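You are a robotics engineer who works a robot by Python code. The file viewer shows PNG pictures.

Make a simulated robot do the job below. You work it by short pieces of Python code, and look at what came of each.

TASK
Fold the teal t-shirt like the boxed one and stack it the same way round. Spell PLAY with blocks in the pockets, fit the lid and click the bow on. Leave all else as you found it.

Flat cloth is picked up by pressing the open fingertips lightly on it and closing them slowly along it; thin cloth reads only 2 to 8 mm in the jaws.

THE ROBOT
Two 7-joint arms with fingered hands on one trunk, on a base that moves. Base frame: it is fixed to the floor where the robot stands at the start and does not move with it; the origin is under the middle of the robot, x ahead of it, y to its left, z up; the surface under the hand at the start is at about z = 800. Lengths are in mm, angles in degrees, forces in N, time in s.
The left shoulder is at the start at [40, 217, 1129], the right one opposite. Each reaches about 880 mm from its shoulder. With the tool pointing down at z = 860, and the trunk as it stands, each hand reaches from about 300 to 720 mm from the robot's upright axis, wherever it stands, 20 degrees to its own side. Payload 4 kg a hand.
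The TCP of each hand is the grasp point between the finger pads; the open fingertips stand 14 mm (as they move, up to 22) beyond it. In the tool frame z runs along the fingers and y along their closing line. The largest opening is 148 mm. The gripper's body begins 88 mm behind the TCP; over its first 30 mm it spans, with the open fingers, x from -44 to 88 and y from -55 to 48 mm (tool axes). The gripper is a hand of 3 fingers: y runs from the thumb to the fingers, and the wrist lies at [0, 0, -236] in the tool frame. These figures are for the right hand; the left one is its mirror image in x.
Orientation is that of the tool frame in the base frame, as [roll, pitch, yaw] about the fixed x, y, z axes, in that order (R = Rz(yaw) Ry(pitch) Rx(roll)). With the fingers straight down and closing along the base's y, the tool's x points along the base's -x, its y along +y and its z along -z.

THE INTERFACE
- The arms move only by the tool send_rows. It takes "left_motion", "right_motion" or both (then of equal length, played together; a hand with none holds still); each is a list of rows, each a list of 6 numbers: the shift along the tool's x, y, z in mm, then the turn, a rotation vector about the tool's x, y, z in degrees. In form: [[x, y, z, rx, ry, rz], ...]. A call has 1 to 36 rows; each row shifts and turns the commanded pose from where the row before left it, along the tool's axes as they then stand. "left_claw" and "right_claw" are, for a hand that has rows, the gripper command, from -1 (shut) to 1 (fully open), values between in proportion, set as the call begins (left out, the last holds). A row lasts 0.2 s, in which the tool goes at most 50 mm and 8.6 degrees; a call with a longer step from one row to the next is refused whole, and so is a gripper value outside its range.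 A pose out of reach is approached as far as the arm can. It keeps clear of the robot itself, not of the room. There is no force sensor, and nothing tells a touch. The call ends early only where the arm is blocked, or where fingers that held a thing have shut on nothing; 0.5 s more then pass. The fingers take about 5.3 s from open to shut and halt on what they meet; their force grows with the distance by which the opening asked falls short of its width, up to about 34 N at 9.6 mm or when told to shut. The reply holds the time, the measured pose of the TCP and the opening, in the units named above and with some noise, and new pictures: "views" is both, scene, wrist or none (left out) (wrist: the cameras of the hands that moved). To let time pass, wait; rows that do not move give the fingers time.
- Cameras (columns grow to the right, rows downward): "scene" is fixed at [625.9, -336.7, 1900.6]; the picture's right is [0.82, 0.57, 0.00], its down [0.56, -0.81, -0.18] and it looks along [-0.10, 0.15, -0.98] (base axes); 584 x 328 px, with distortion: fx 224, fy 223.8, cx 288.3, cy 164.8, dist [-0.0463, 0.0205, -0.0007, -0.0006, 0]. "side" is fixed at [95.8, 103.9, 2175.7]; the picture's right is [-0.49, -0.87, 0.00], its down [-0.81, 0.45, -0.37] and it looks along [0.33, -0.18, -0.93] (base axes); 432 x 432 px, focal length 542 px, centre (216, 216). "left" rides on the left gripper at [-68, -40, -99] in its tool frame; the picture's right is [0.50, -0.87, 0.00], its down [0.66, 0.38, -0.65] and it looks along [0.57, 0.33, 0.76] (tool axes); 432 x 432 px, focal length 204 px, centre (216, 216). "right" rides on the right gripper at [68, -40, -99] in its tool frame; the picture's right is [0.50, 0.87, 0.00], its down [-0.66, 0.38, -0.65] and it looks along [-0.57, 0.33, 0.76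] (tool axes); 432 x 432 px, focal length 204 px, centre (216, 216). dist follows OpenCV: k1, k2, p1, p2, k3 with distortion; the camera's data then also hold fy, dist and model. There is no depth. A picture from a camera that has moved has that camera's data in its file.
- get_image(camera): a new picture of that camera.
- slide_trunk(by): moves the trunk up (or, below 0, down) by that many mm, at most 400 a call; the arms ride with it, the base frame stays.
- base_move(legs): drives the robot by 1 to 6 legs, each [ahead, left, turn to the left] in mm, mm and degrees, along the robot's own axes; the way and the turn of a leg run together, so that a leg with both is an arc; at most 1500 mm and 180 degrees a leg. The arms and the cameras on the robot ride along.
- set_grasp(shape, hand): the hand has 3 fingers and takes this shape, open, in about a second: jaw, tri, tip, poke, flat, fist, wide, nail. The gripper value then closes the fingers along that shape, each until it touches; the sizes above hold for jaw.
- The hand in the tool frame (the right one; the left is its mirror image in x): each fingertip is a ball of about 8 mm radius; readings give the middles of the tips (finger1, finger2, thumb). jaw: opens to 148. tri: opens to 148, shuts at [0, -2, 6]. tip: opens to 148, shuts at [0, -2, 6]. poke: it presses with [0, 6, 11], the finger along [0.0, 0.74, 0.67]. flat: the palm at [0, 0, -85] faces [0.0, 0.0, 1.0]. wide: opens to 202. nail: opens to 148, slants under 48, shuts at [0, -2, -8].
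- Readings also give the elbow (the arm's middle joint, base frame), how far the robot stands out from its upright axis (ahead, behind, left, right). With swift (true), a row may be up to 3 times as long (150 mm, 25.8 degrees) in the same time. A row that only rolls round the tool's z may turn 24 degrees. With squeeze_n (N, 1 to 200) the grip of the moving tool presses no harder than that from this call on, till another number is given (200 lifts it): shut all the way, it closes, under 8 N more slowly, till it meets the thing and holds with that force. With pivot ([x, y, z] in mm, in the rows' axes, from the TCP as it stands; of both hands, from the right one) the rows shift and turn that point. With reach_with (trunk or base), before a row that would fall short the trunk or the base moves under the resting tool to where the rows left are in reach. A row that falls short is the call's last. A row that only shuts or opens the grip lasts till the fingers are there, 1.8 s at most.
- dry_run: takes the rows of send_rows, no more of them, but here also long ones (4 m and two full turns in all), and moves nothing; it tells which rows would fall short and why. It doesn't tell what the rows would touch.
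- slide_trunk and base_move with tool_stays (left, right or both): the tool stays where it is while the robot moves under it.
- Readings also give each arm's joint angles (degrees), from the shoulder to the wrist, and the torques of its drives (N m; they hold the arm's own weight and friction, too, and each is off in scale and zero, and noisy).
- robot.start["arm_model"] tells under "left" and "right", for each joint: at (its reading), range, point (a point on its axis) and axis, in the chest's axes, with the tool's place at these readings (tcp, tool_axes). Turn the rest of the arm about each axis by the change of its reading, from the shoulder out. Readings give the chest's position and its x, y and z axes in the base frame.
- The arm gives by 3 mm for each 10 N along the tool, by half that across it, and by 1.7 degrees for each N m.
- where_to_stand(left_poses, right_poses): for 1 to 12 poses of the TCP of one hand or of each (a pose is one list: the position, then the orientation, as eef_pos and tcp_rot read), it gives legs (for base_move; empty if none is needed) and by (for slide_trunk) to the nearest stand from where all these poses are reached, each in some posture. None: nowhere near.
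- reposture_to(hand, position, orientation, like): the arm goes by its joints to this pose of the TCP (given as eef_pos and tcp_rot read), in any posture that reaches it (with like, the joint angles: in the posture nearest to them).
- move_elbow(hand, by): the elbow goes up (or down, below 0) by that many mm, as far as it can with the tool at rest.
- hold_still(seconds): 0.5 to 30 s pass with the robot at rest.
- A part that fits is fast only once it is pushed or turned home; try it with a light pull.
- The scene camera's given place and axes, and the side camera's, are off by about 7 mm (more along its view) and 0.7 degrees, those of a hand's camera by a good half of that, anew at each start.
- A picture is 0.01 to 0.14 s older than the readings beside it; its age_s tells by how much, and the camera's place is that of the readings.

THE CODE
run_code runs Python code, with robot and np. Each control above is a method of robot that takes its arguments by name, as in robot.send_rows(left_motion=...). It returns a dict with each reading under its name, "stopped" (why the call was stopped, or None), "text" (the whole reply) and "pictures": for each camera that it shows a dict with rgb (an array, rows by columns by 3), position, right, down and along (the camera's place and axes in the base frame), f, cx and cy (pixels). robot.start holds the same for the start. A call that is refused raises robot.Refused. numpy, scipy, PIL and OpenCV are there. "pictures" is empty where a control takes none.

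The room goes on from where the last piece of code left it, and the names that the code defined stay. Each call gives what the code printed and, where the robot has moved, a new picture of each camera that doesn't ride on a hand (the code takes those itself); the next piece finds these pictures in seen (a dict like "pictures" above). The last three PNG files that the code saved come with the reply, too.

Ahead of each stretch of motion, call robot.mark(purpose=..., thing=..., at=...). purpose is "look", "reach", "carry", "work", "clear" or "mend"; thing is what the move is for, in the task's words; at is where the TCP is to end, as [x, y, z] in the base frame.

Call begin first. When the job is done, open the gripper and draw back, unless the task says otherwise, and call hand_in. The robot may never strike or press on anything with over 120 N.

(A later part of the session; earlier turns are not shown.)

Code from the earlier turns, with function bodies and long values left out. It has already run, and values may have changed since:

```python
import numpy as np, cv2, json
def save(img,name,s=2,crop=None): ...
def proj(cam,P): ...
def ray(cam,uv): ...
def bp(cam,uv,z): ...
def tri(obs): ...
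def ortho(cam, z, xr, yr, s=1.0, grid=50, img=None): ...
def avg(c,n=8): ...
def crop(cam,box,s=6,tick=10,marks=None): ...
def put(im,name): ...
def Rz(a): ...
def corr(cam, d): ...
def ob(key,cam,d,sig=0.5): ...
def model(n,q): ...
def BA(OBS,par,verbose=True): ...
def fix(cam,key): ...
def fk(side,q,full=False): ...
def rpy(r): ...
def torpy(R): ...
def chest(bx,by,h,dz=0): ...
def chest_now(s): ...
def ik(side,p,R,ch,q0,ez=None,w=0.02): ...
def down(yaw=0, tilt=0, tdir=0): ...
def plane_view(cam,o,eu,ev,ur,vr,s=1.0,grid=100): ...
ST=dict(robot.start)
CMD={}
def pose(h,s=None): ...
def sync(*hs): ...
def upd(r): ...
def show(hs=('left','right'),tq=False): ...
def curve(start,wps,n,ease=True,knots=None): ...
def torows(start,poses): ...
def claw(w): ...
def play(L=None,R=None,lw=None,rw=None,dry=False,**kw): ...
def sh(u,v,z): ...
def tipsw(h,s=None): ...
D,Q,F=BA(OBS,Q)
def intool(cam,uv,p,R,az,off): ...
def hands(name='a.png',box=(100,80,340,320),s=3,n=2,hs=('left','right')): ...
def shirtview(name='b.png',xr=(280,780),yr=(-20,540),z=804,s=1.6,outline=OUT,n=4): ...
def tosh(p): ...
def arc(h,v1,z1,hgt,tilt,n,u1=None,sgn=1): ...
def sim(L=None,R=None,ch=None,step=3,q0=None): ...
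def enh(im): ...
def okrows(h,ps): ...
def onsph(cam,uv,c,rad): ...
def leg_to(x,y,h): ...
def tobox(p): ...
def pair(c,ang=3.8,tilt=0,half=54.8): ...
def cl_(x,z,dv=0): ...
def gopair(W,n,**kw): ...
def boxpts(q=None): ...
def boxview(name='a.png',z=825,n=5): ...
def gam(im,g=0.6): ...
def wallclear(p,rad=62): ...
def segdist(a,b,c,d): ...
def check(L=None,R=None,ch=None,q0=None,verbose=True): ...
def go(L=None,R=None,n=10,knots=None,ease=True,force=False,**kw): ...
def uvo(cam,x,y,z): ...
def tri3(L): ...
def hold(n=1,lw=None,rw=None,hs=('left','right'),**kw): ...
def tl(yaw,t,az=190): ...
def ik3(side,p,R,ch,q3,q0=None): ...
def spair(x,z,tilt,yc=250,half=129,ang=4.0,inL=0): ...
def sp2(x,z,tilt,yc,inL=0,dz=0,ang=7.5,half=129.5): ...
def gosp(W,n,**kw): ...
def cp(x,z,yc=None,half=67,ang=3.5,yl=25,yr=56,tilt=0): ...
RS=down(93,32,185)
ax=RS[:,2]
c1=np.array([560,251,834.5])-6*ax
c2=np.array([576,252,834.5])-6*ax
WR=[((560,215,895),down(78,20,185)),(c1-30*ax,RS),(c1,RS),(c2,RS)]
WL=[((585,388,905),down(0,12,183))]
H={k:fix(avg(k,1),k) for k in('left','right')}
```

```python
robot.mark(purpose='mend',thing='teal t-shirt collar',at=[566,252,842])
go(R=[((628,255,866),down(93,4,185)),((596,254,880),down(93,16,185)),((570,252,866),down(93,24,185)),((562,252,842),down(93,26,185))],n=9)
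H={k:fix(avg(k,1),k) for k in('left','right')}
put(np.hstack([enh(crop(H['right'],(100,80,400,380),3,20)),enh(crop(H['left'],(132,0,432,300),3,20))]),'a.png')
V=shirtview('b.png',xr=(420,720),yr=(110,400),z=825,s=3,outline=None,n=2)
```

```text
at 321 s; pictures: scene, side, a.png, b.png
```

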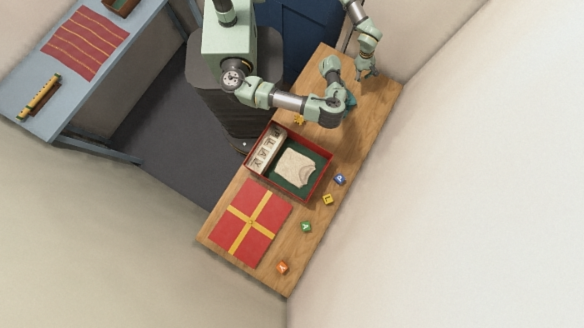

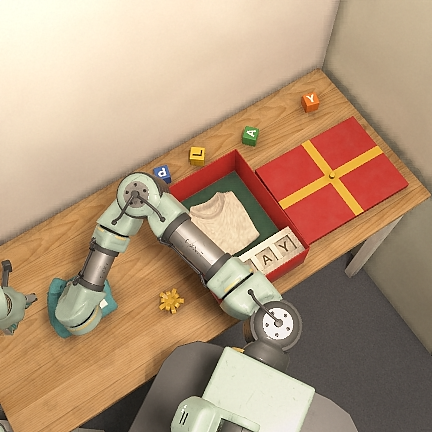

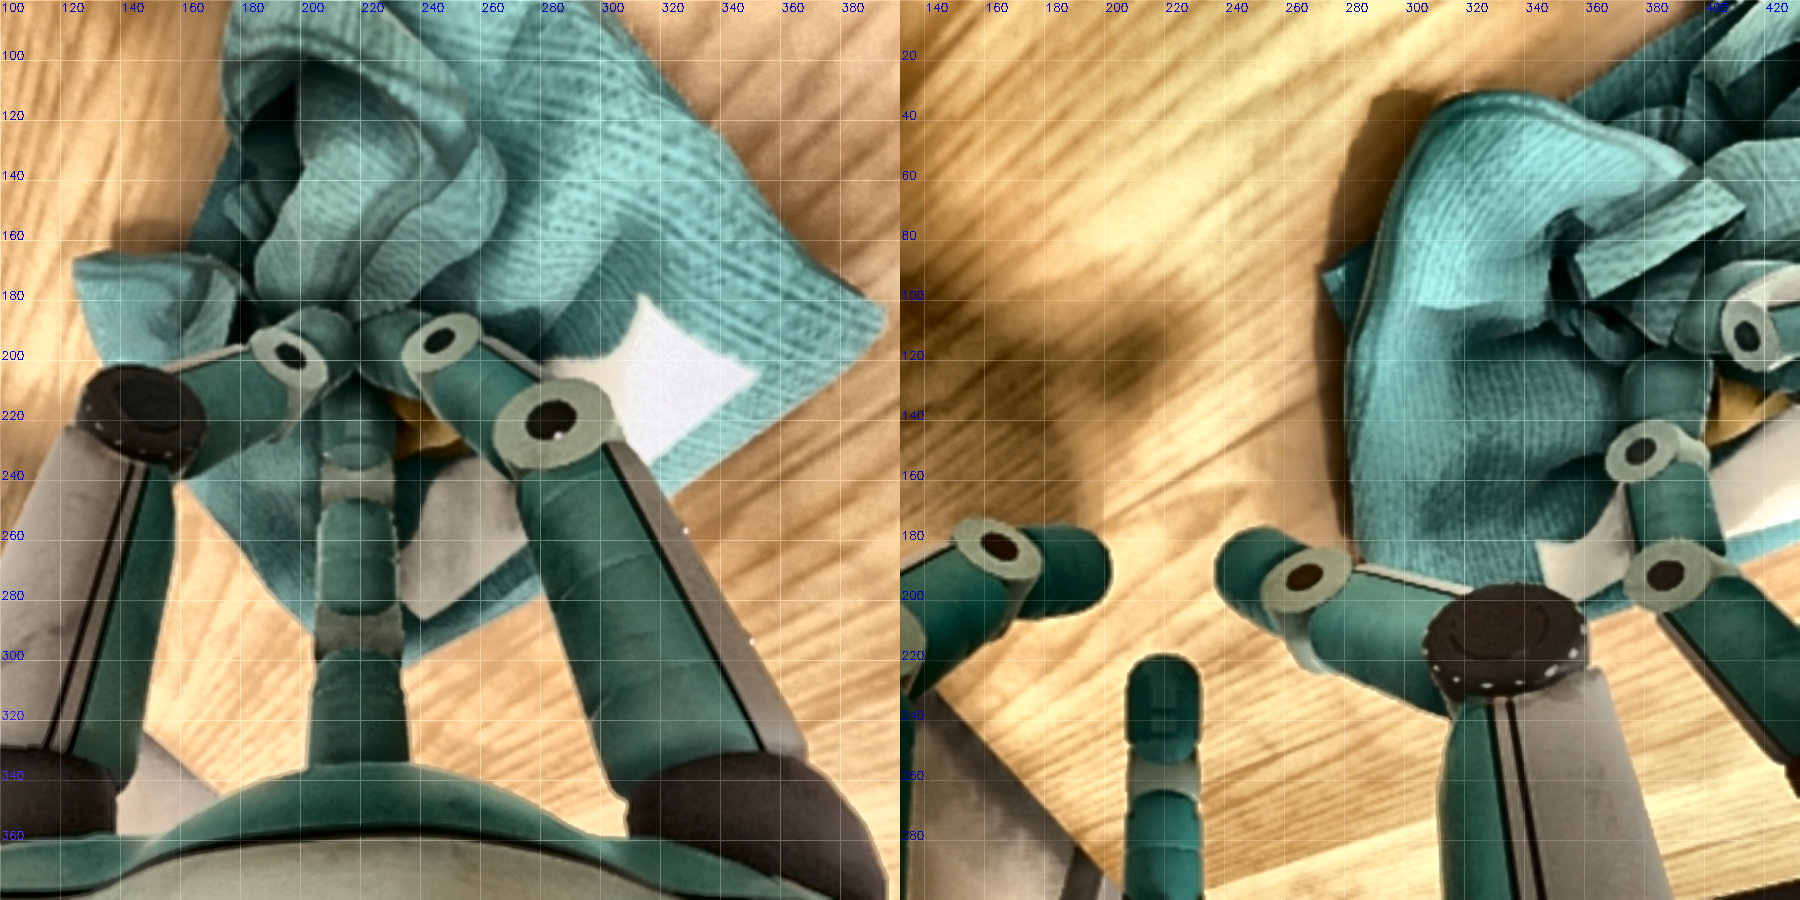

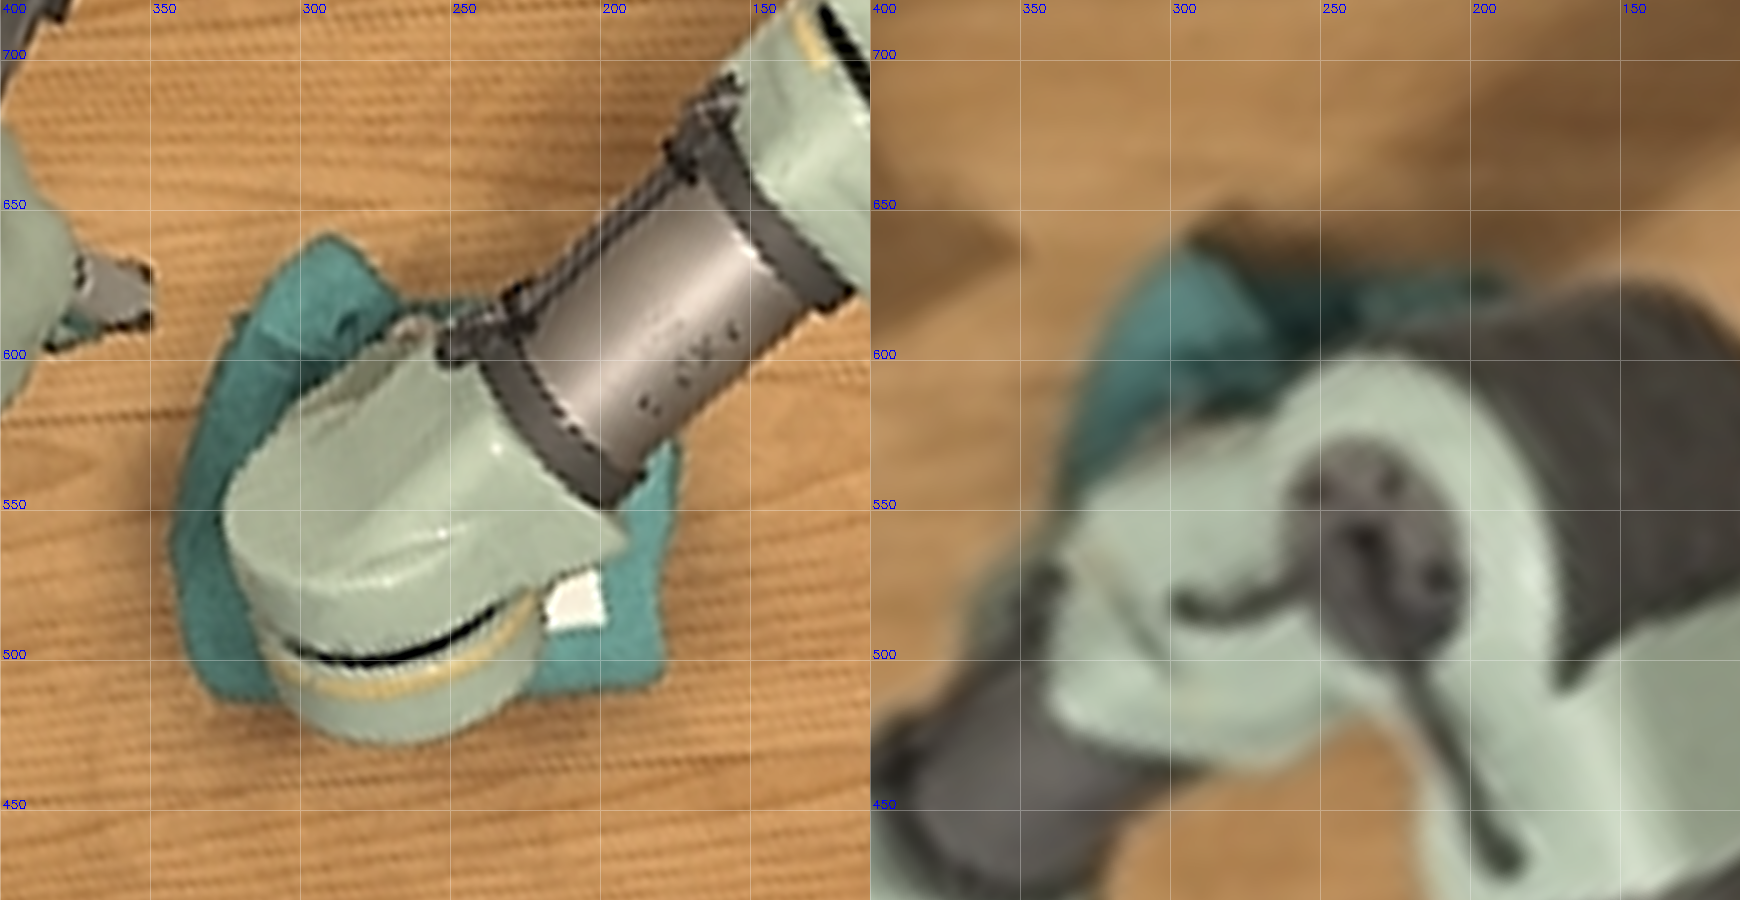

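```python
show(('left','right'))
shirtview('a.png',(440,720),(140,400),830,3)
p=robot.get_image(camera='right')
print(p.keys())
put(p['pictures']['right']['rgb'] if 'pictures' in p else p['rgb'],'b.png')
```

```text
left [584.4 389.1 905.3] [179.2, 11.8, 179.9] dev [-0.6  1.1  0.3] w 25.9 tips [[-17.4, 10.4, 6.1], [18.7, 10.3, 6.7], [0.2, -20.8, 6.1]] 
   q [105.1, 1.1, -117.5, 66.6, -90.7, 72.8, -85.2] elb [273.0, 462.0, 1211.0] 
right [560.4 251.9 841.5] [-153.9, 0.9, -86.7] dev [-1.6 -0.1 -0.5] w 0.0 tips [[7.7, 3.8, 8.9], [-7.3, 5.2, 8.7], [-0.9, -8.7, 8.1]] 
   q [98.5, 24.3, -115.6, 114.8, -144.9, 97.2, 98.1] elb [571.0, 12.0, 1167.0] 
t 320.5 stopped None base [60.4, 74.2, 34.9] chest [66.4, 75.7, 1128.1]
dict_keys(['stopped', 'text', 'taken', 'pictures'])
at 321 s; pictures: a.png, b.png
```

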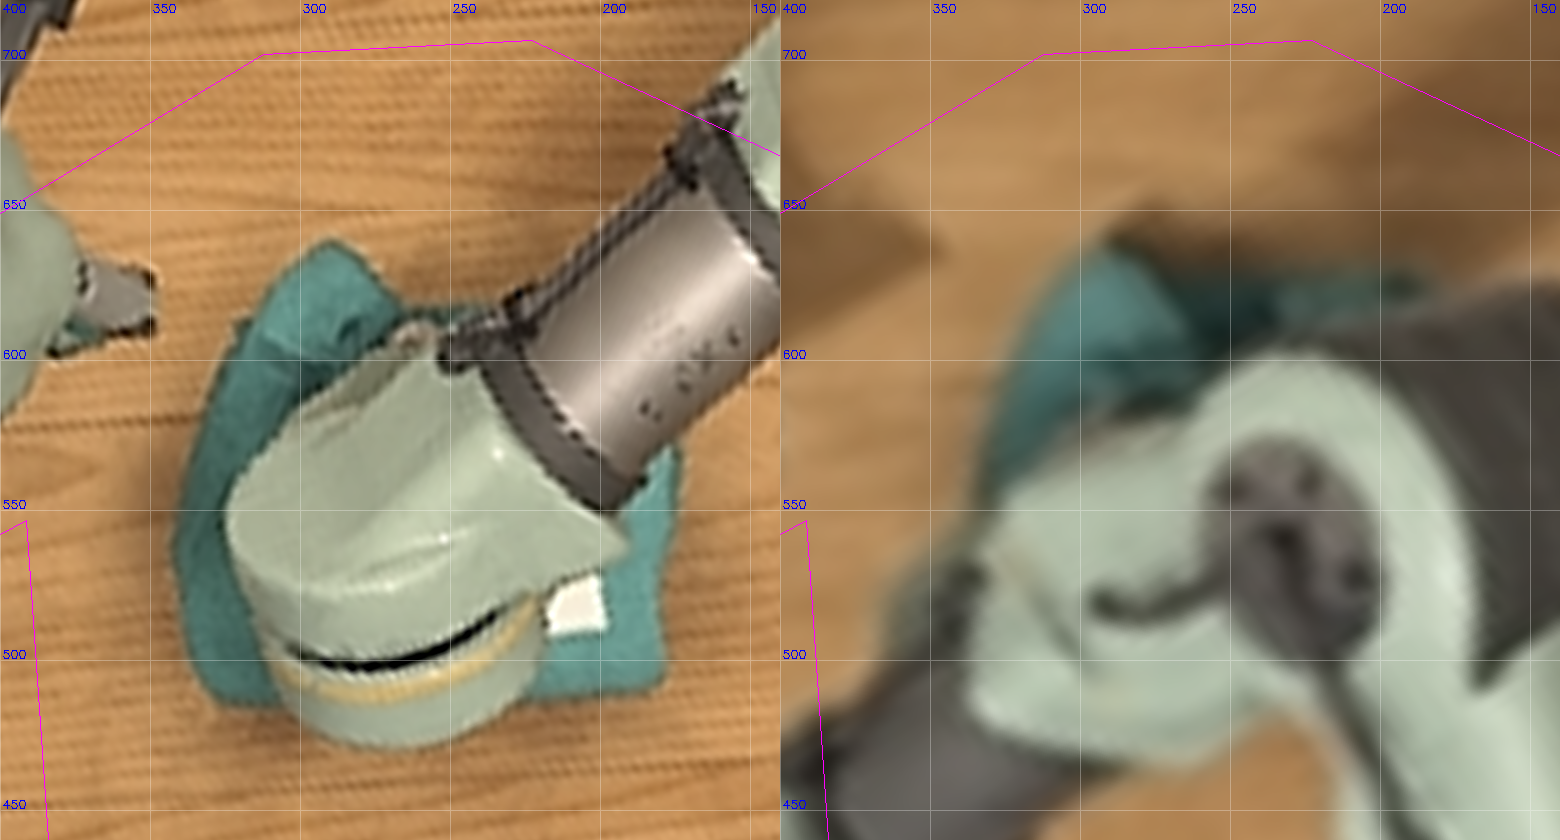

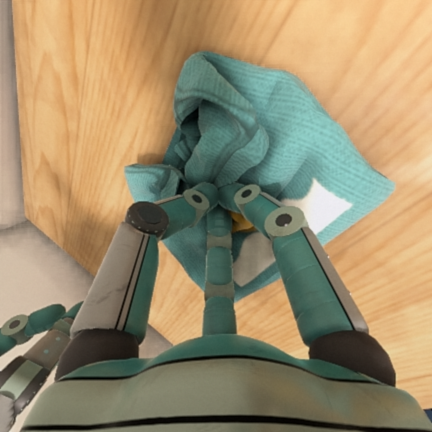

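```python
from PIL import Image
pl=robot.get_image(camera='left')['pictures']['left']
pr=robot.get_image(camera='right')['pictures']['right']
im=np.hstack([np.array(Image.fromarray(pl['rgb']).resize((864,864),Image.BICUBIC)),np.array(Image.fromarray(pr['rgb']).resize((864,864),Image.BICUBIC))])
put(im,'b.png')
```

```text
at 321 s; pictures: b.png
```

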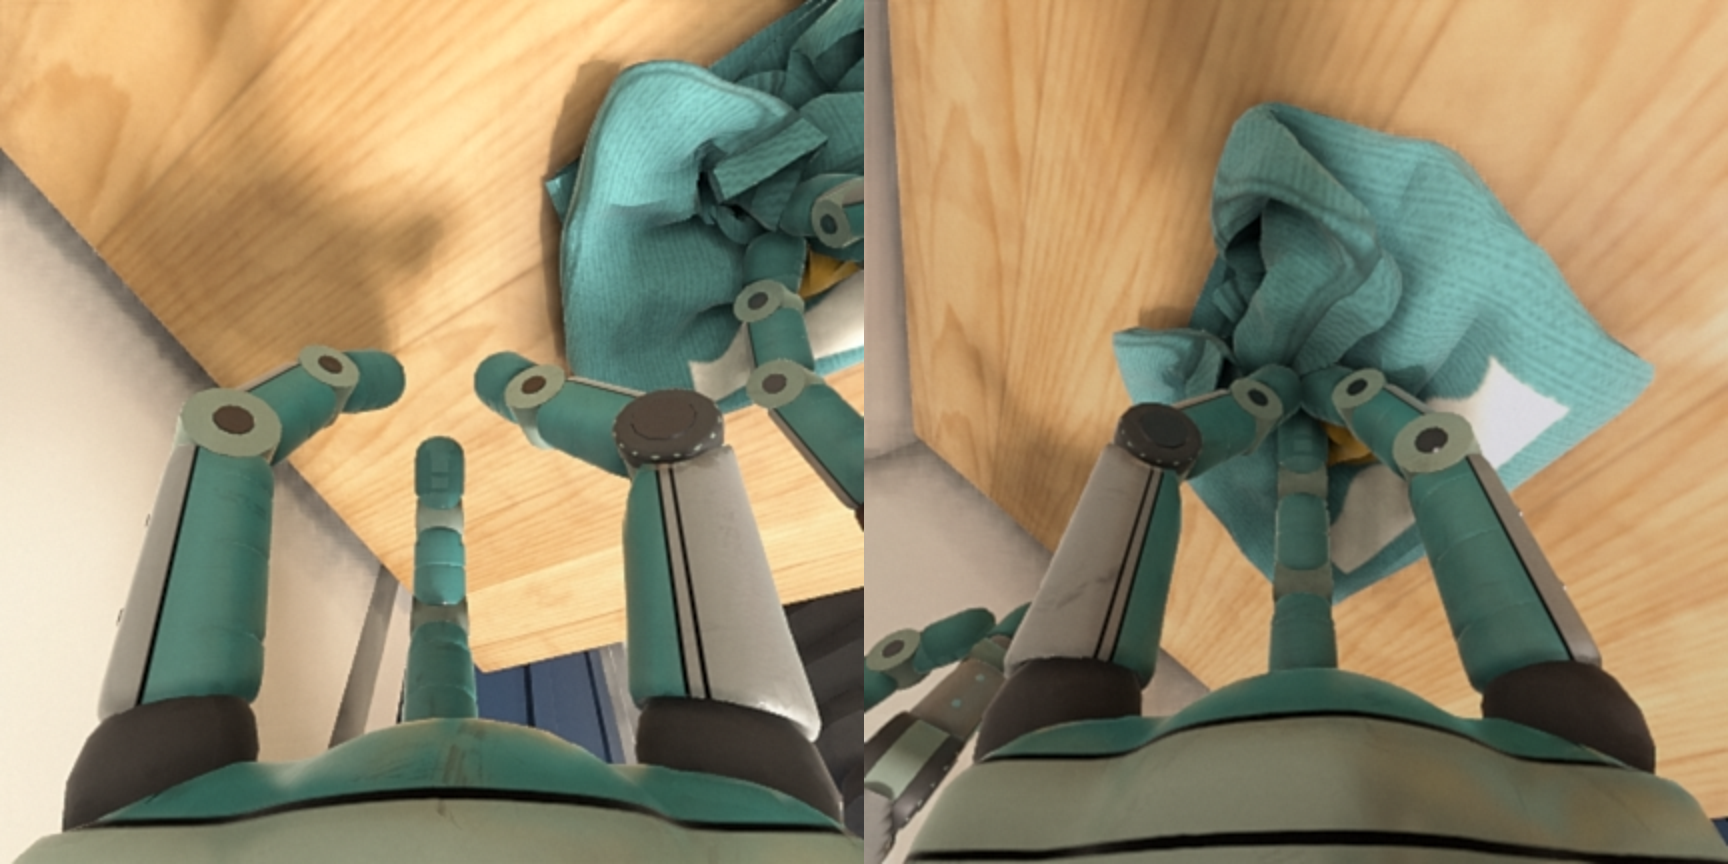

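```python
robot.mark(purpose='work',thing='teal t-shirt collar',at=[563,252,847])
go(R=[((563,252,847),None)],n=2,rw=34)
hold(1,rw=34,hs=('right',))
show(('right',))
def hands2(name='b.png',hs=('left','right')):
    ps=[robot.get_image(camera=h)['pictures'][h] for h in hs]
    put(np.hstack([np.array(Image.fromarray(p['rgb']).resize((864,864),Image.BICUBIC)) for p in ps]),name)
    return ps
pl,pr=hands2()
```

```text
right [562.2 251.5 845.9] [-153.9, 0.9, -86.7] dev [-0.8 -0.5 -1.1] w 27.4 tips [[14.2, 7.9, 2.6], [-14.3, 7.5, 3.1], [0.0, -18.3, 3.7]] 
   q [99.0, 24.6, -115.3, 114.7, -144.4, 97.3, 97.6] elb [571.0, 11.0, 1170.0] 
t 322.5 stopped None base [60.4, 74.2, 34.9] chest [66.4, 75.6, 1128.1]
at 323 s; pictures: scene, side, b.png
```

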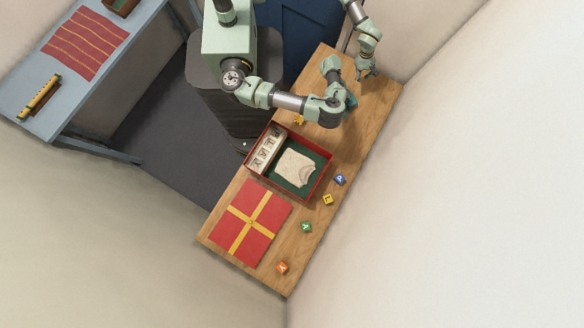

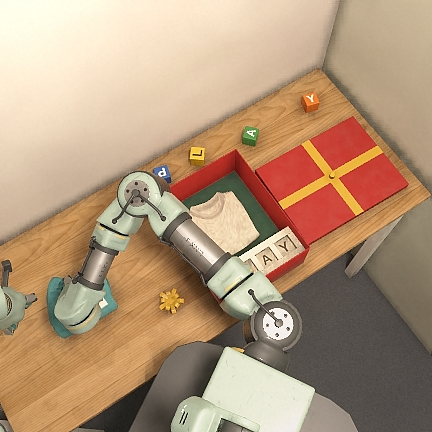

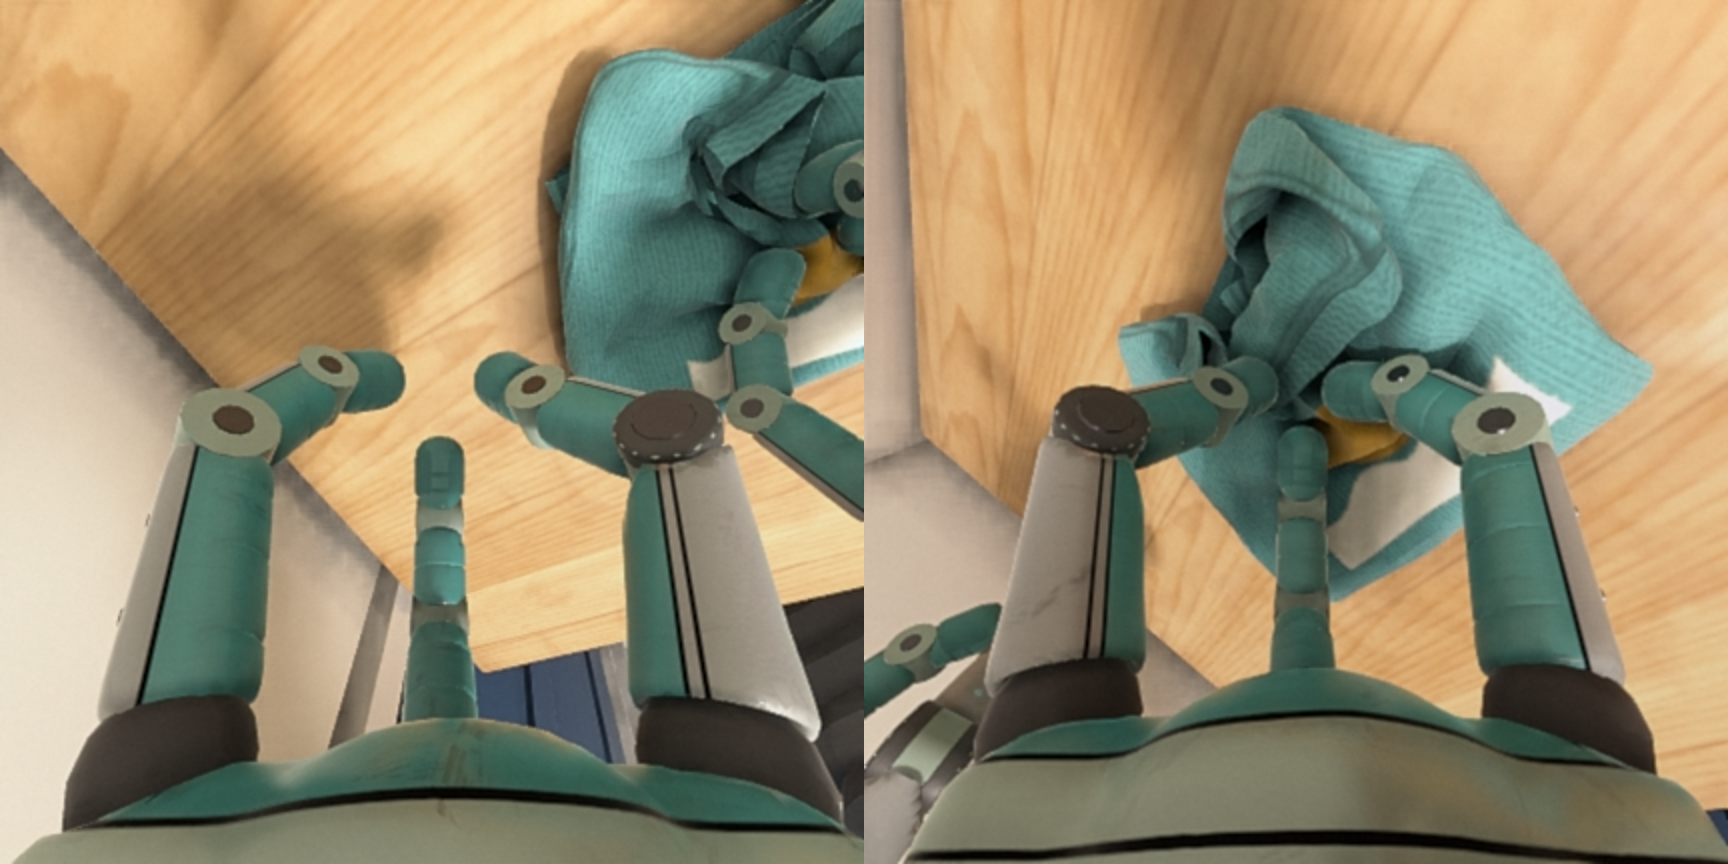

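```python
robot.mark(purpose='reach',thing='teal t-shirt right shoulder',at=[555,185,905])
go(R=[((556,250,872),None),((555,185,905),down(85,12,200))],n=6,rw=30)
show(('right',))
pl,pr=hands2()
shirtview('a.png',(440,720),(140,400),830,3)
```

```text
right [554.2 185.3 903.8] [-169.1, 5.2, -94.3] dev [-0.8  0.3 -1.2] w 30.4 tips [[20.7, 11.1, 5.8], [-20.0, 11.4, 6.6], [0.1, -23.4, 5.7]] 
   q [102.6, 41.9, -105.0, 121.0, -126.9, 96.2, 90.5] elb [580.0, -99.0, 1185.0] 
t 324.4 stopped None base [60.4, 74.2, 34.9] chest [66.5, 75.1, 1128.1]
at 324 s; pictures: scene, side, b.png, a.png
```

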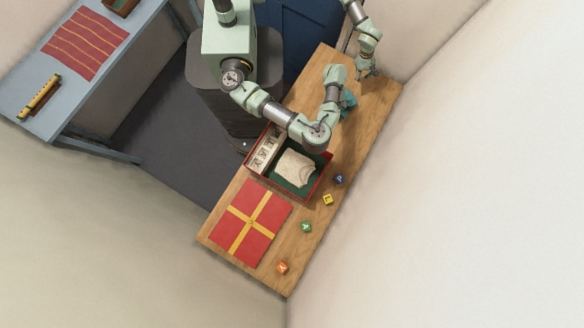

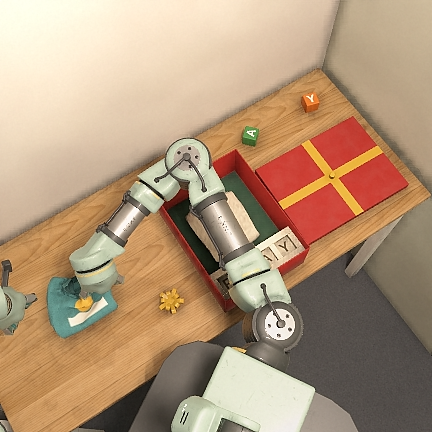

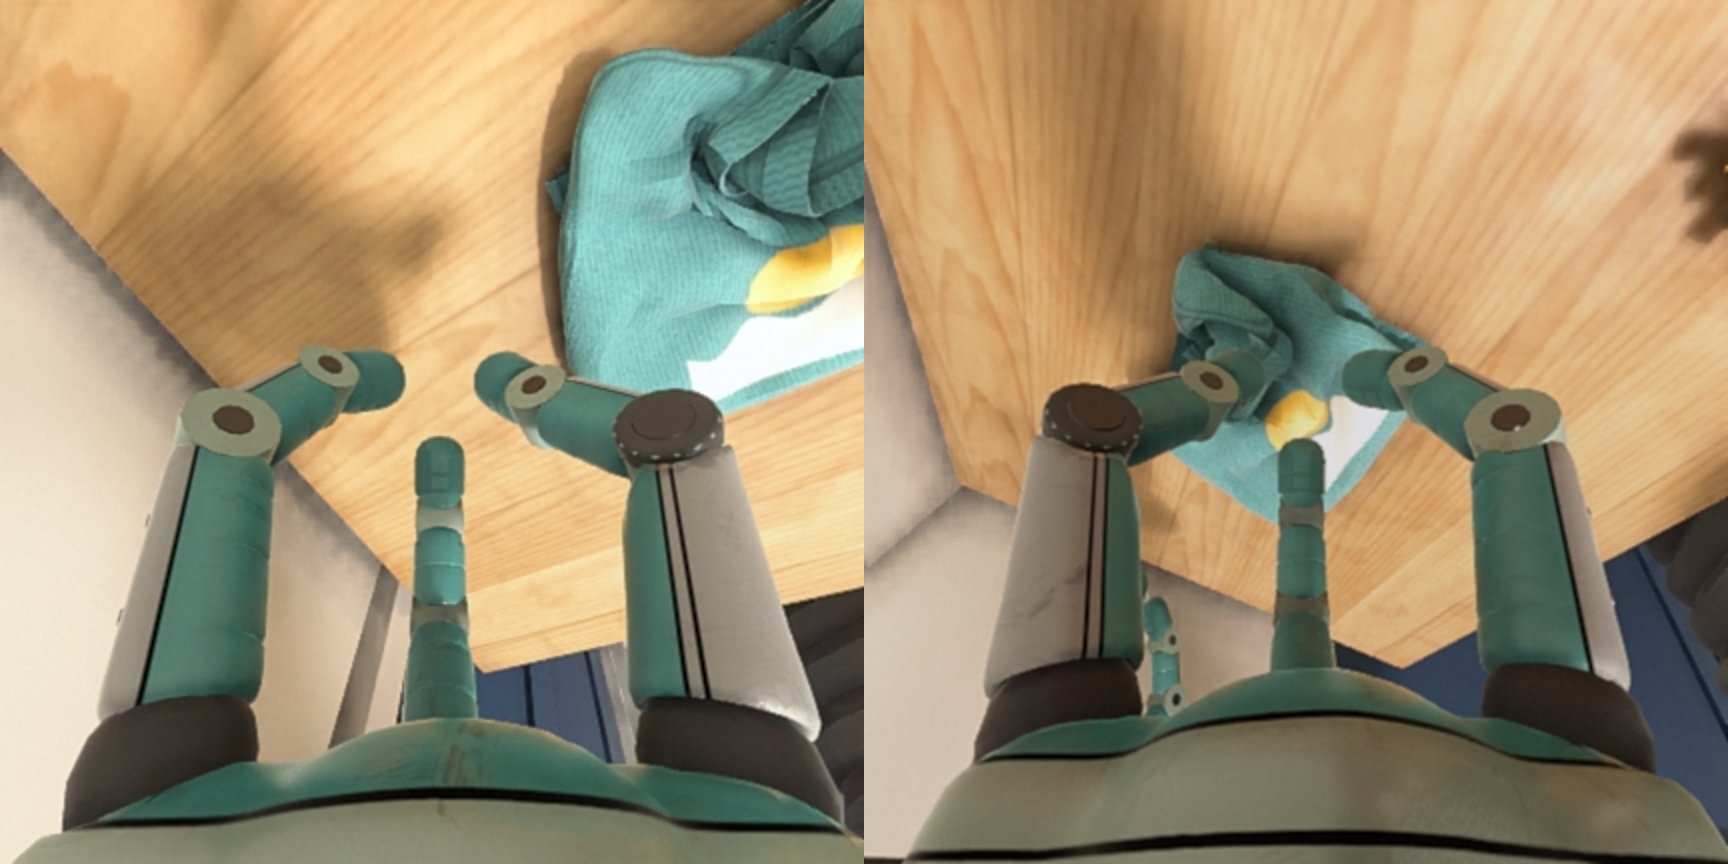

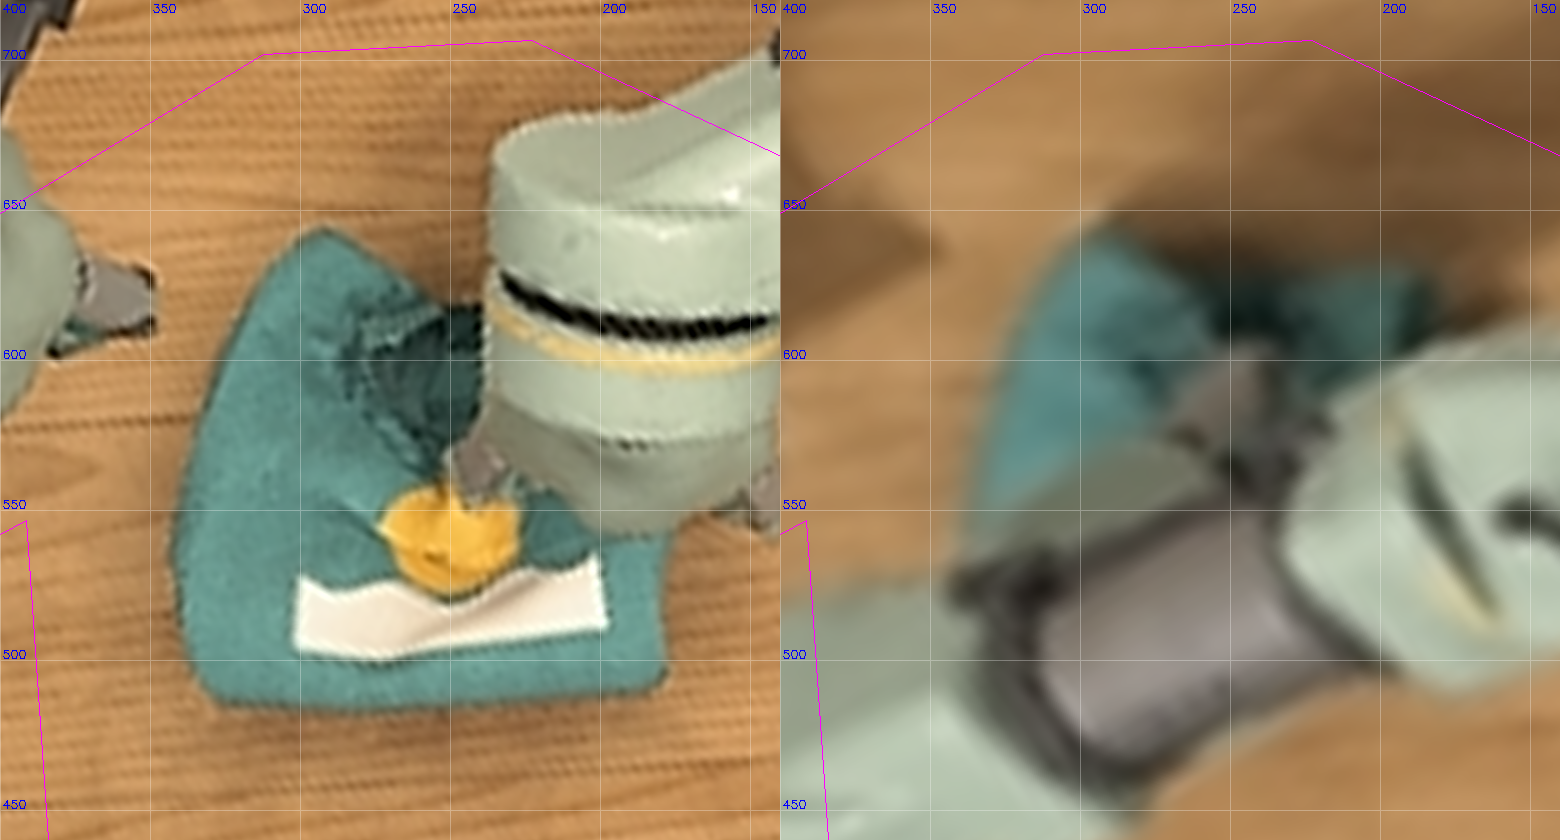

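```python
print(list(D.keys()))
cl=avg('left',4); cr=avg('right',4)
clf=fix(cl,'left'); crf=fix(cr,'right')
put(np.hstack([gam(ortho(clf,835,(480,680),(150,360),4,grid=20)),gam(ortho(crf,835,(480,680),(150,360),4,grid=20))]),'a.png')
put(np.hstack([gam(crop(crf,(140,110,290,260),6,10)),gam(crop(clf,(282,0,432,150),6,10))]),'b.png')
```

```text
['side', 'scene', 'left', 'right']
at 324 s; pictures: a.png, b.png
```

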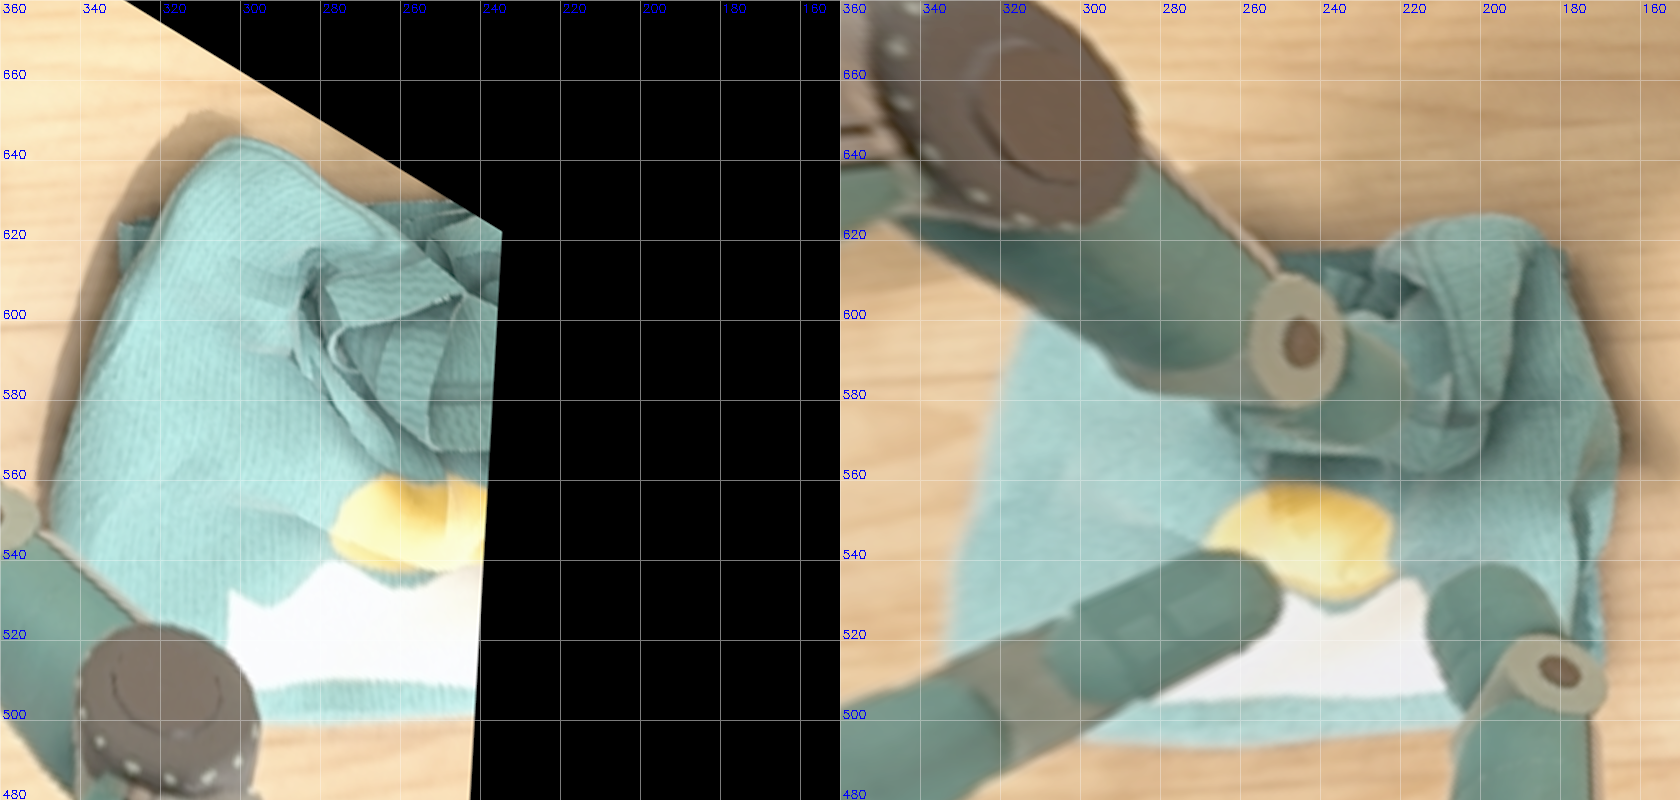

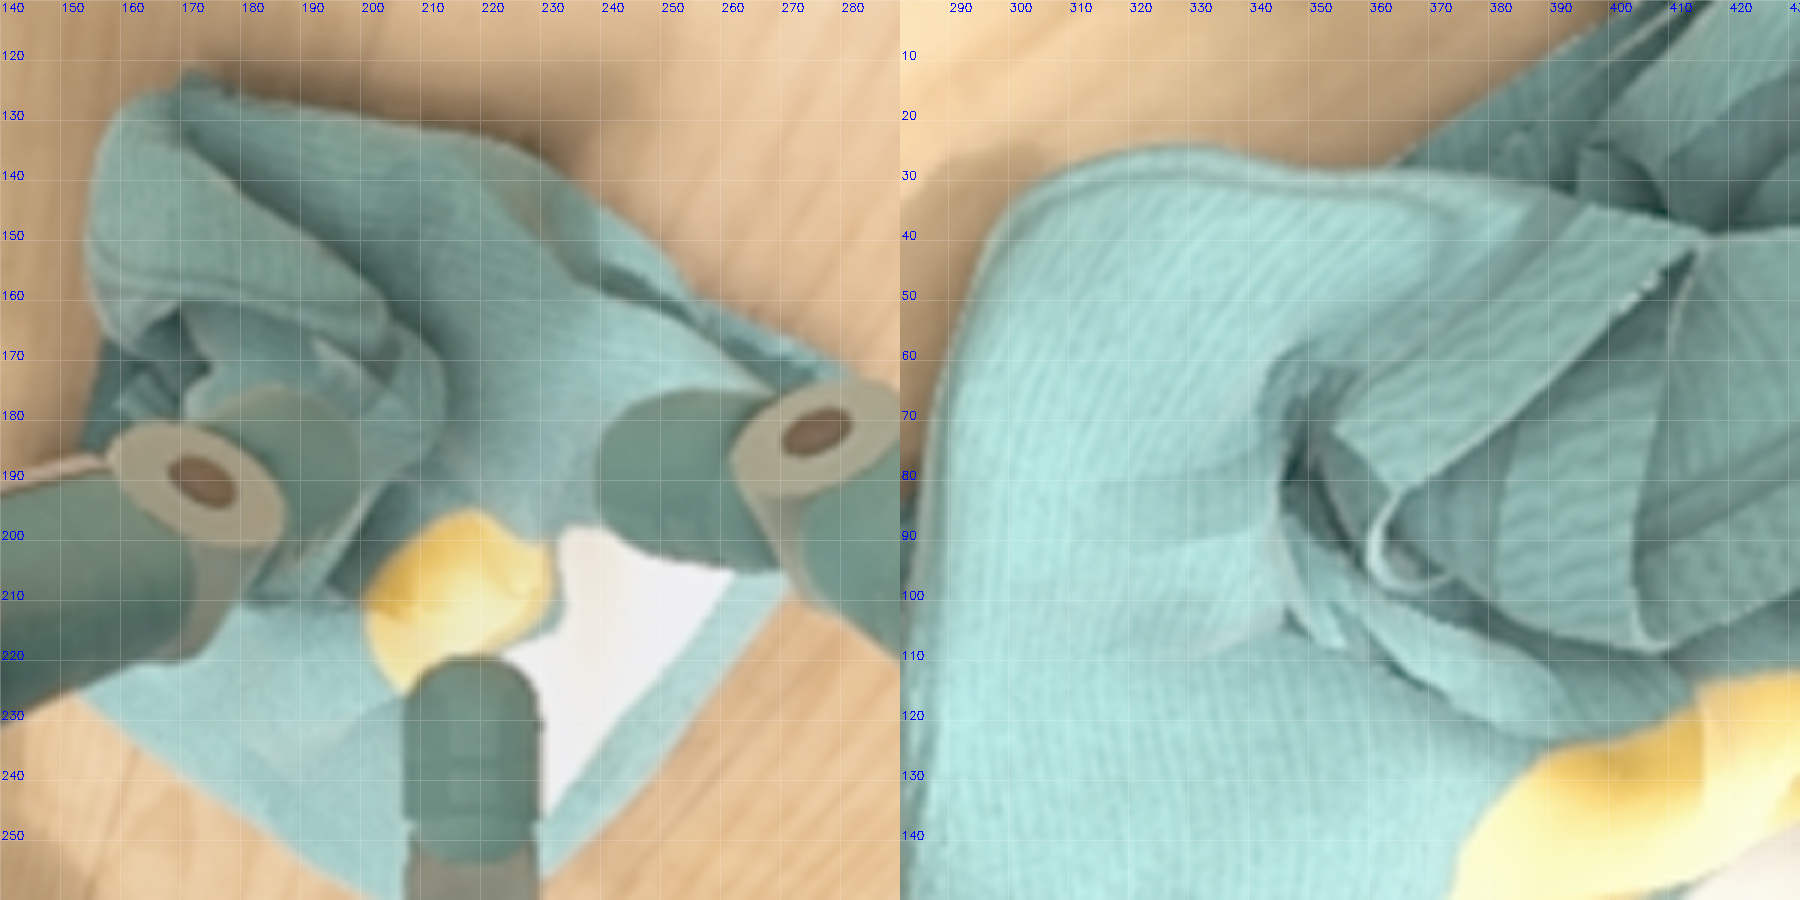

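```python
V1r=crf; V1l=clf
for tl,td in((20,265),(15,250),(25,270)):
    go(R=[((590,178,876),down(60,tl,td))],n=5,dry=True)
    go(R=[((590,178,876),down(60,tl,td)),((590,200,840),None),((625,205,870),None),((665,212,835),None)],n=16,dry=True)
```

```text
check: wall 194 arm-arm 206 err 0.0 elbow z 1121 joint margin 26 {'left': ([105, 1, -118, 67, -91, 73, -85], [273, 462, 1211]), 'right': ([89, 56, -94, 114, -118, 78, 103], [572, -180, 1121])}
DRY every row is in reach
right fingertips at the last pose, as now bent (base frame): [[570.0, 170.0, 865.0], [590.0, 202.0, 877.0], [609.0, 170.0, 866.0]]
check: wall 117 arm-arm 192 err 0.0 elbow z 1099 joint margin 26 {'left': ([105, 1, -118, 67, -91, 73, -85], [273, 462, 1211]), 'right': ([84, 48, -94, 92, -113, 73, 89], [580, -133, 1099])}
DRY every row is in reach
right fingertips at the last pose, as now bent (base frame): [[645.0, 203.0, 824.0], [665.0, 236.0, 836.0], [684.0, 203.0, 825.0]]
check: wall 196 arm-arm 206 err 0.0 elbow z 1132 joint margin 26 {'left': ([105, 1, -118, 67, -91, 73, -85], [273, 462, 1211]), 'right': ([92, 52, -97, 115, -123, 84, 105], [577, -157, 1132])}
DRY every row is in reach
right fingertips at the last pose, as now bent (base frame): [[570.0, 169.0, 865.0], [590.0, 202.0, 875.0], [610.0, 169.0, 868.0]]
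check: wall 129 arm-arm 193 err 0.0 elbow z 1108 joint margin 26 {'left': ([105, 1, -118, 67, -91, 73, -85], [273, 462, 1211]), 'right': ([87, 45, -97, 93, -119, 78, 92], [583, -114, 1108])}
DRY every row is in reach
right fingertips at the last pose, as now bent (base frame): [[646.0, 203.0, 824.0], [665.0, 236.0, 834.0], [685.0, 203.0, 827.0]]
check: wall 188 arm-arm 206 err 0.0 elbow z 1112 joint margin 26 {'left': ([105, 1, -118, 67, -91, 73, -85], [273, 462, 1211]), 'right': ([86, 59, -92, 114, -115, 71, 102], [566, -199, 1112])}
DRY every row is in reach
right fingertips at the last pose, as now bent (base frame): [[570.0, 170.0, 865.0], [590.0, 202.0, 879.0], [609.0, 171.0, 865.0]]
check: wall 111 arm-arm 192 err 0.0 elbow z 1090 joint margin 26 {'left': ([105, 1, -118, 67, -91, 73, -85], [273, 462, 1211]), 'right': ([82, 50, -92, 92, -108, 68, 87], [577, -149, 1090])}
DRY every row is in reach
right fingertips at the last pose, as now bent (base frame): [[645.0, 204.0, 824.0], [665.0, 236.0, 838.0], [684.0, 205.0, 824.0]]
at 324 s; pictures: scene, side
```

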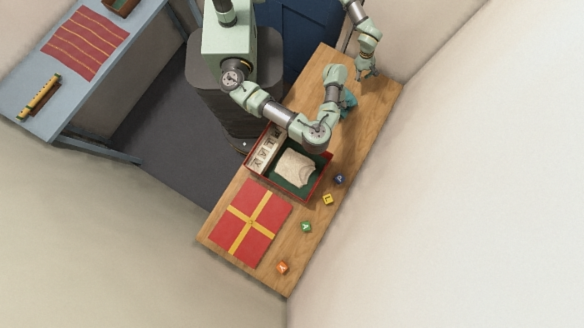

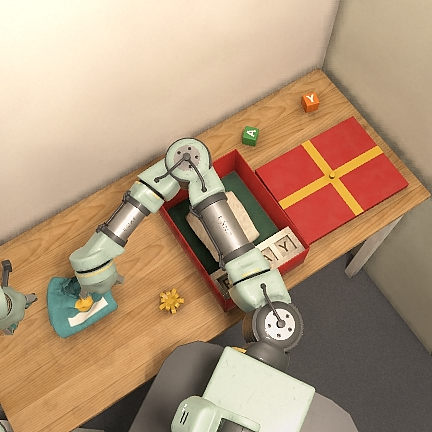

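```python
robot.mark(purpose='reach',thing='teal t-shirt right shoulder',at=[590,172,870])
go(R=[((590,172,870),down(60,20,265))],n=6,rw=34)
show(('right',))
V2r=fix(avg('right',3),'right')
put(np.hstack([gam(crop(V2r,(120,120,320,300),5,10)),gam(ortho(V2r,835,(500,680),(150,330),5,grid=20))]),'b.png')
V=shirtview('a.png',(440,720),(140,400),835,3)
```

```text
right [589.9 171.2 869.6] [171.3, 18.1, -121.4] dev [-0.1 -0.8 -0.4] w 34.3 tips [[21.6, 12.3, 6.0], [-21.9, 13.1, 5.9], [0.2, -24.7, 6.2]] 
   q [88.1, 56.8, -94.3, 116.0, -119.2, 77.1, 103.7] elb [569.0, -189.0, 1120.0] 
t 326.2 stopped None base [60.4, 74.2, 34.9] chest [66.6, 74.5, 1128.9]
at 326 s; pictures: scene, side, b.png, a.png
```

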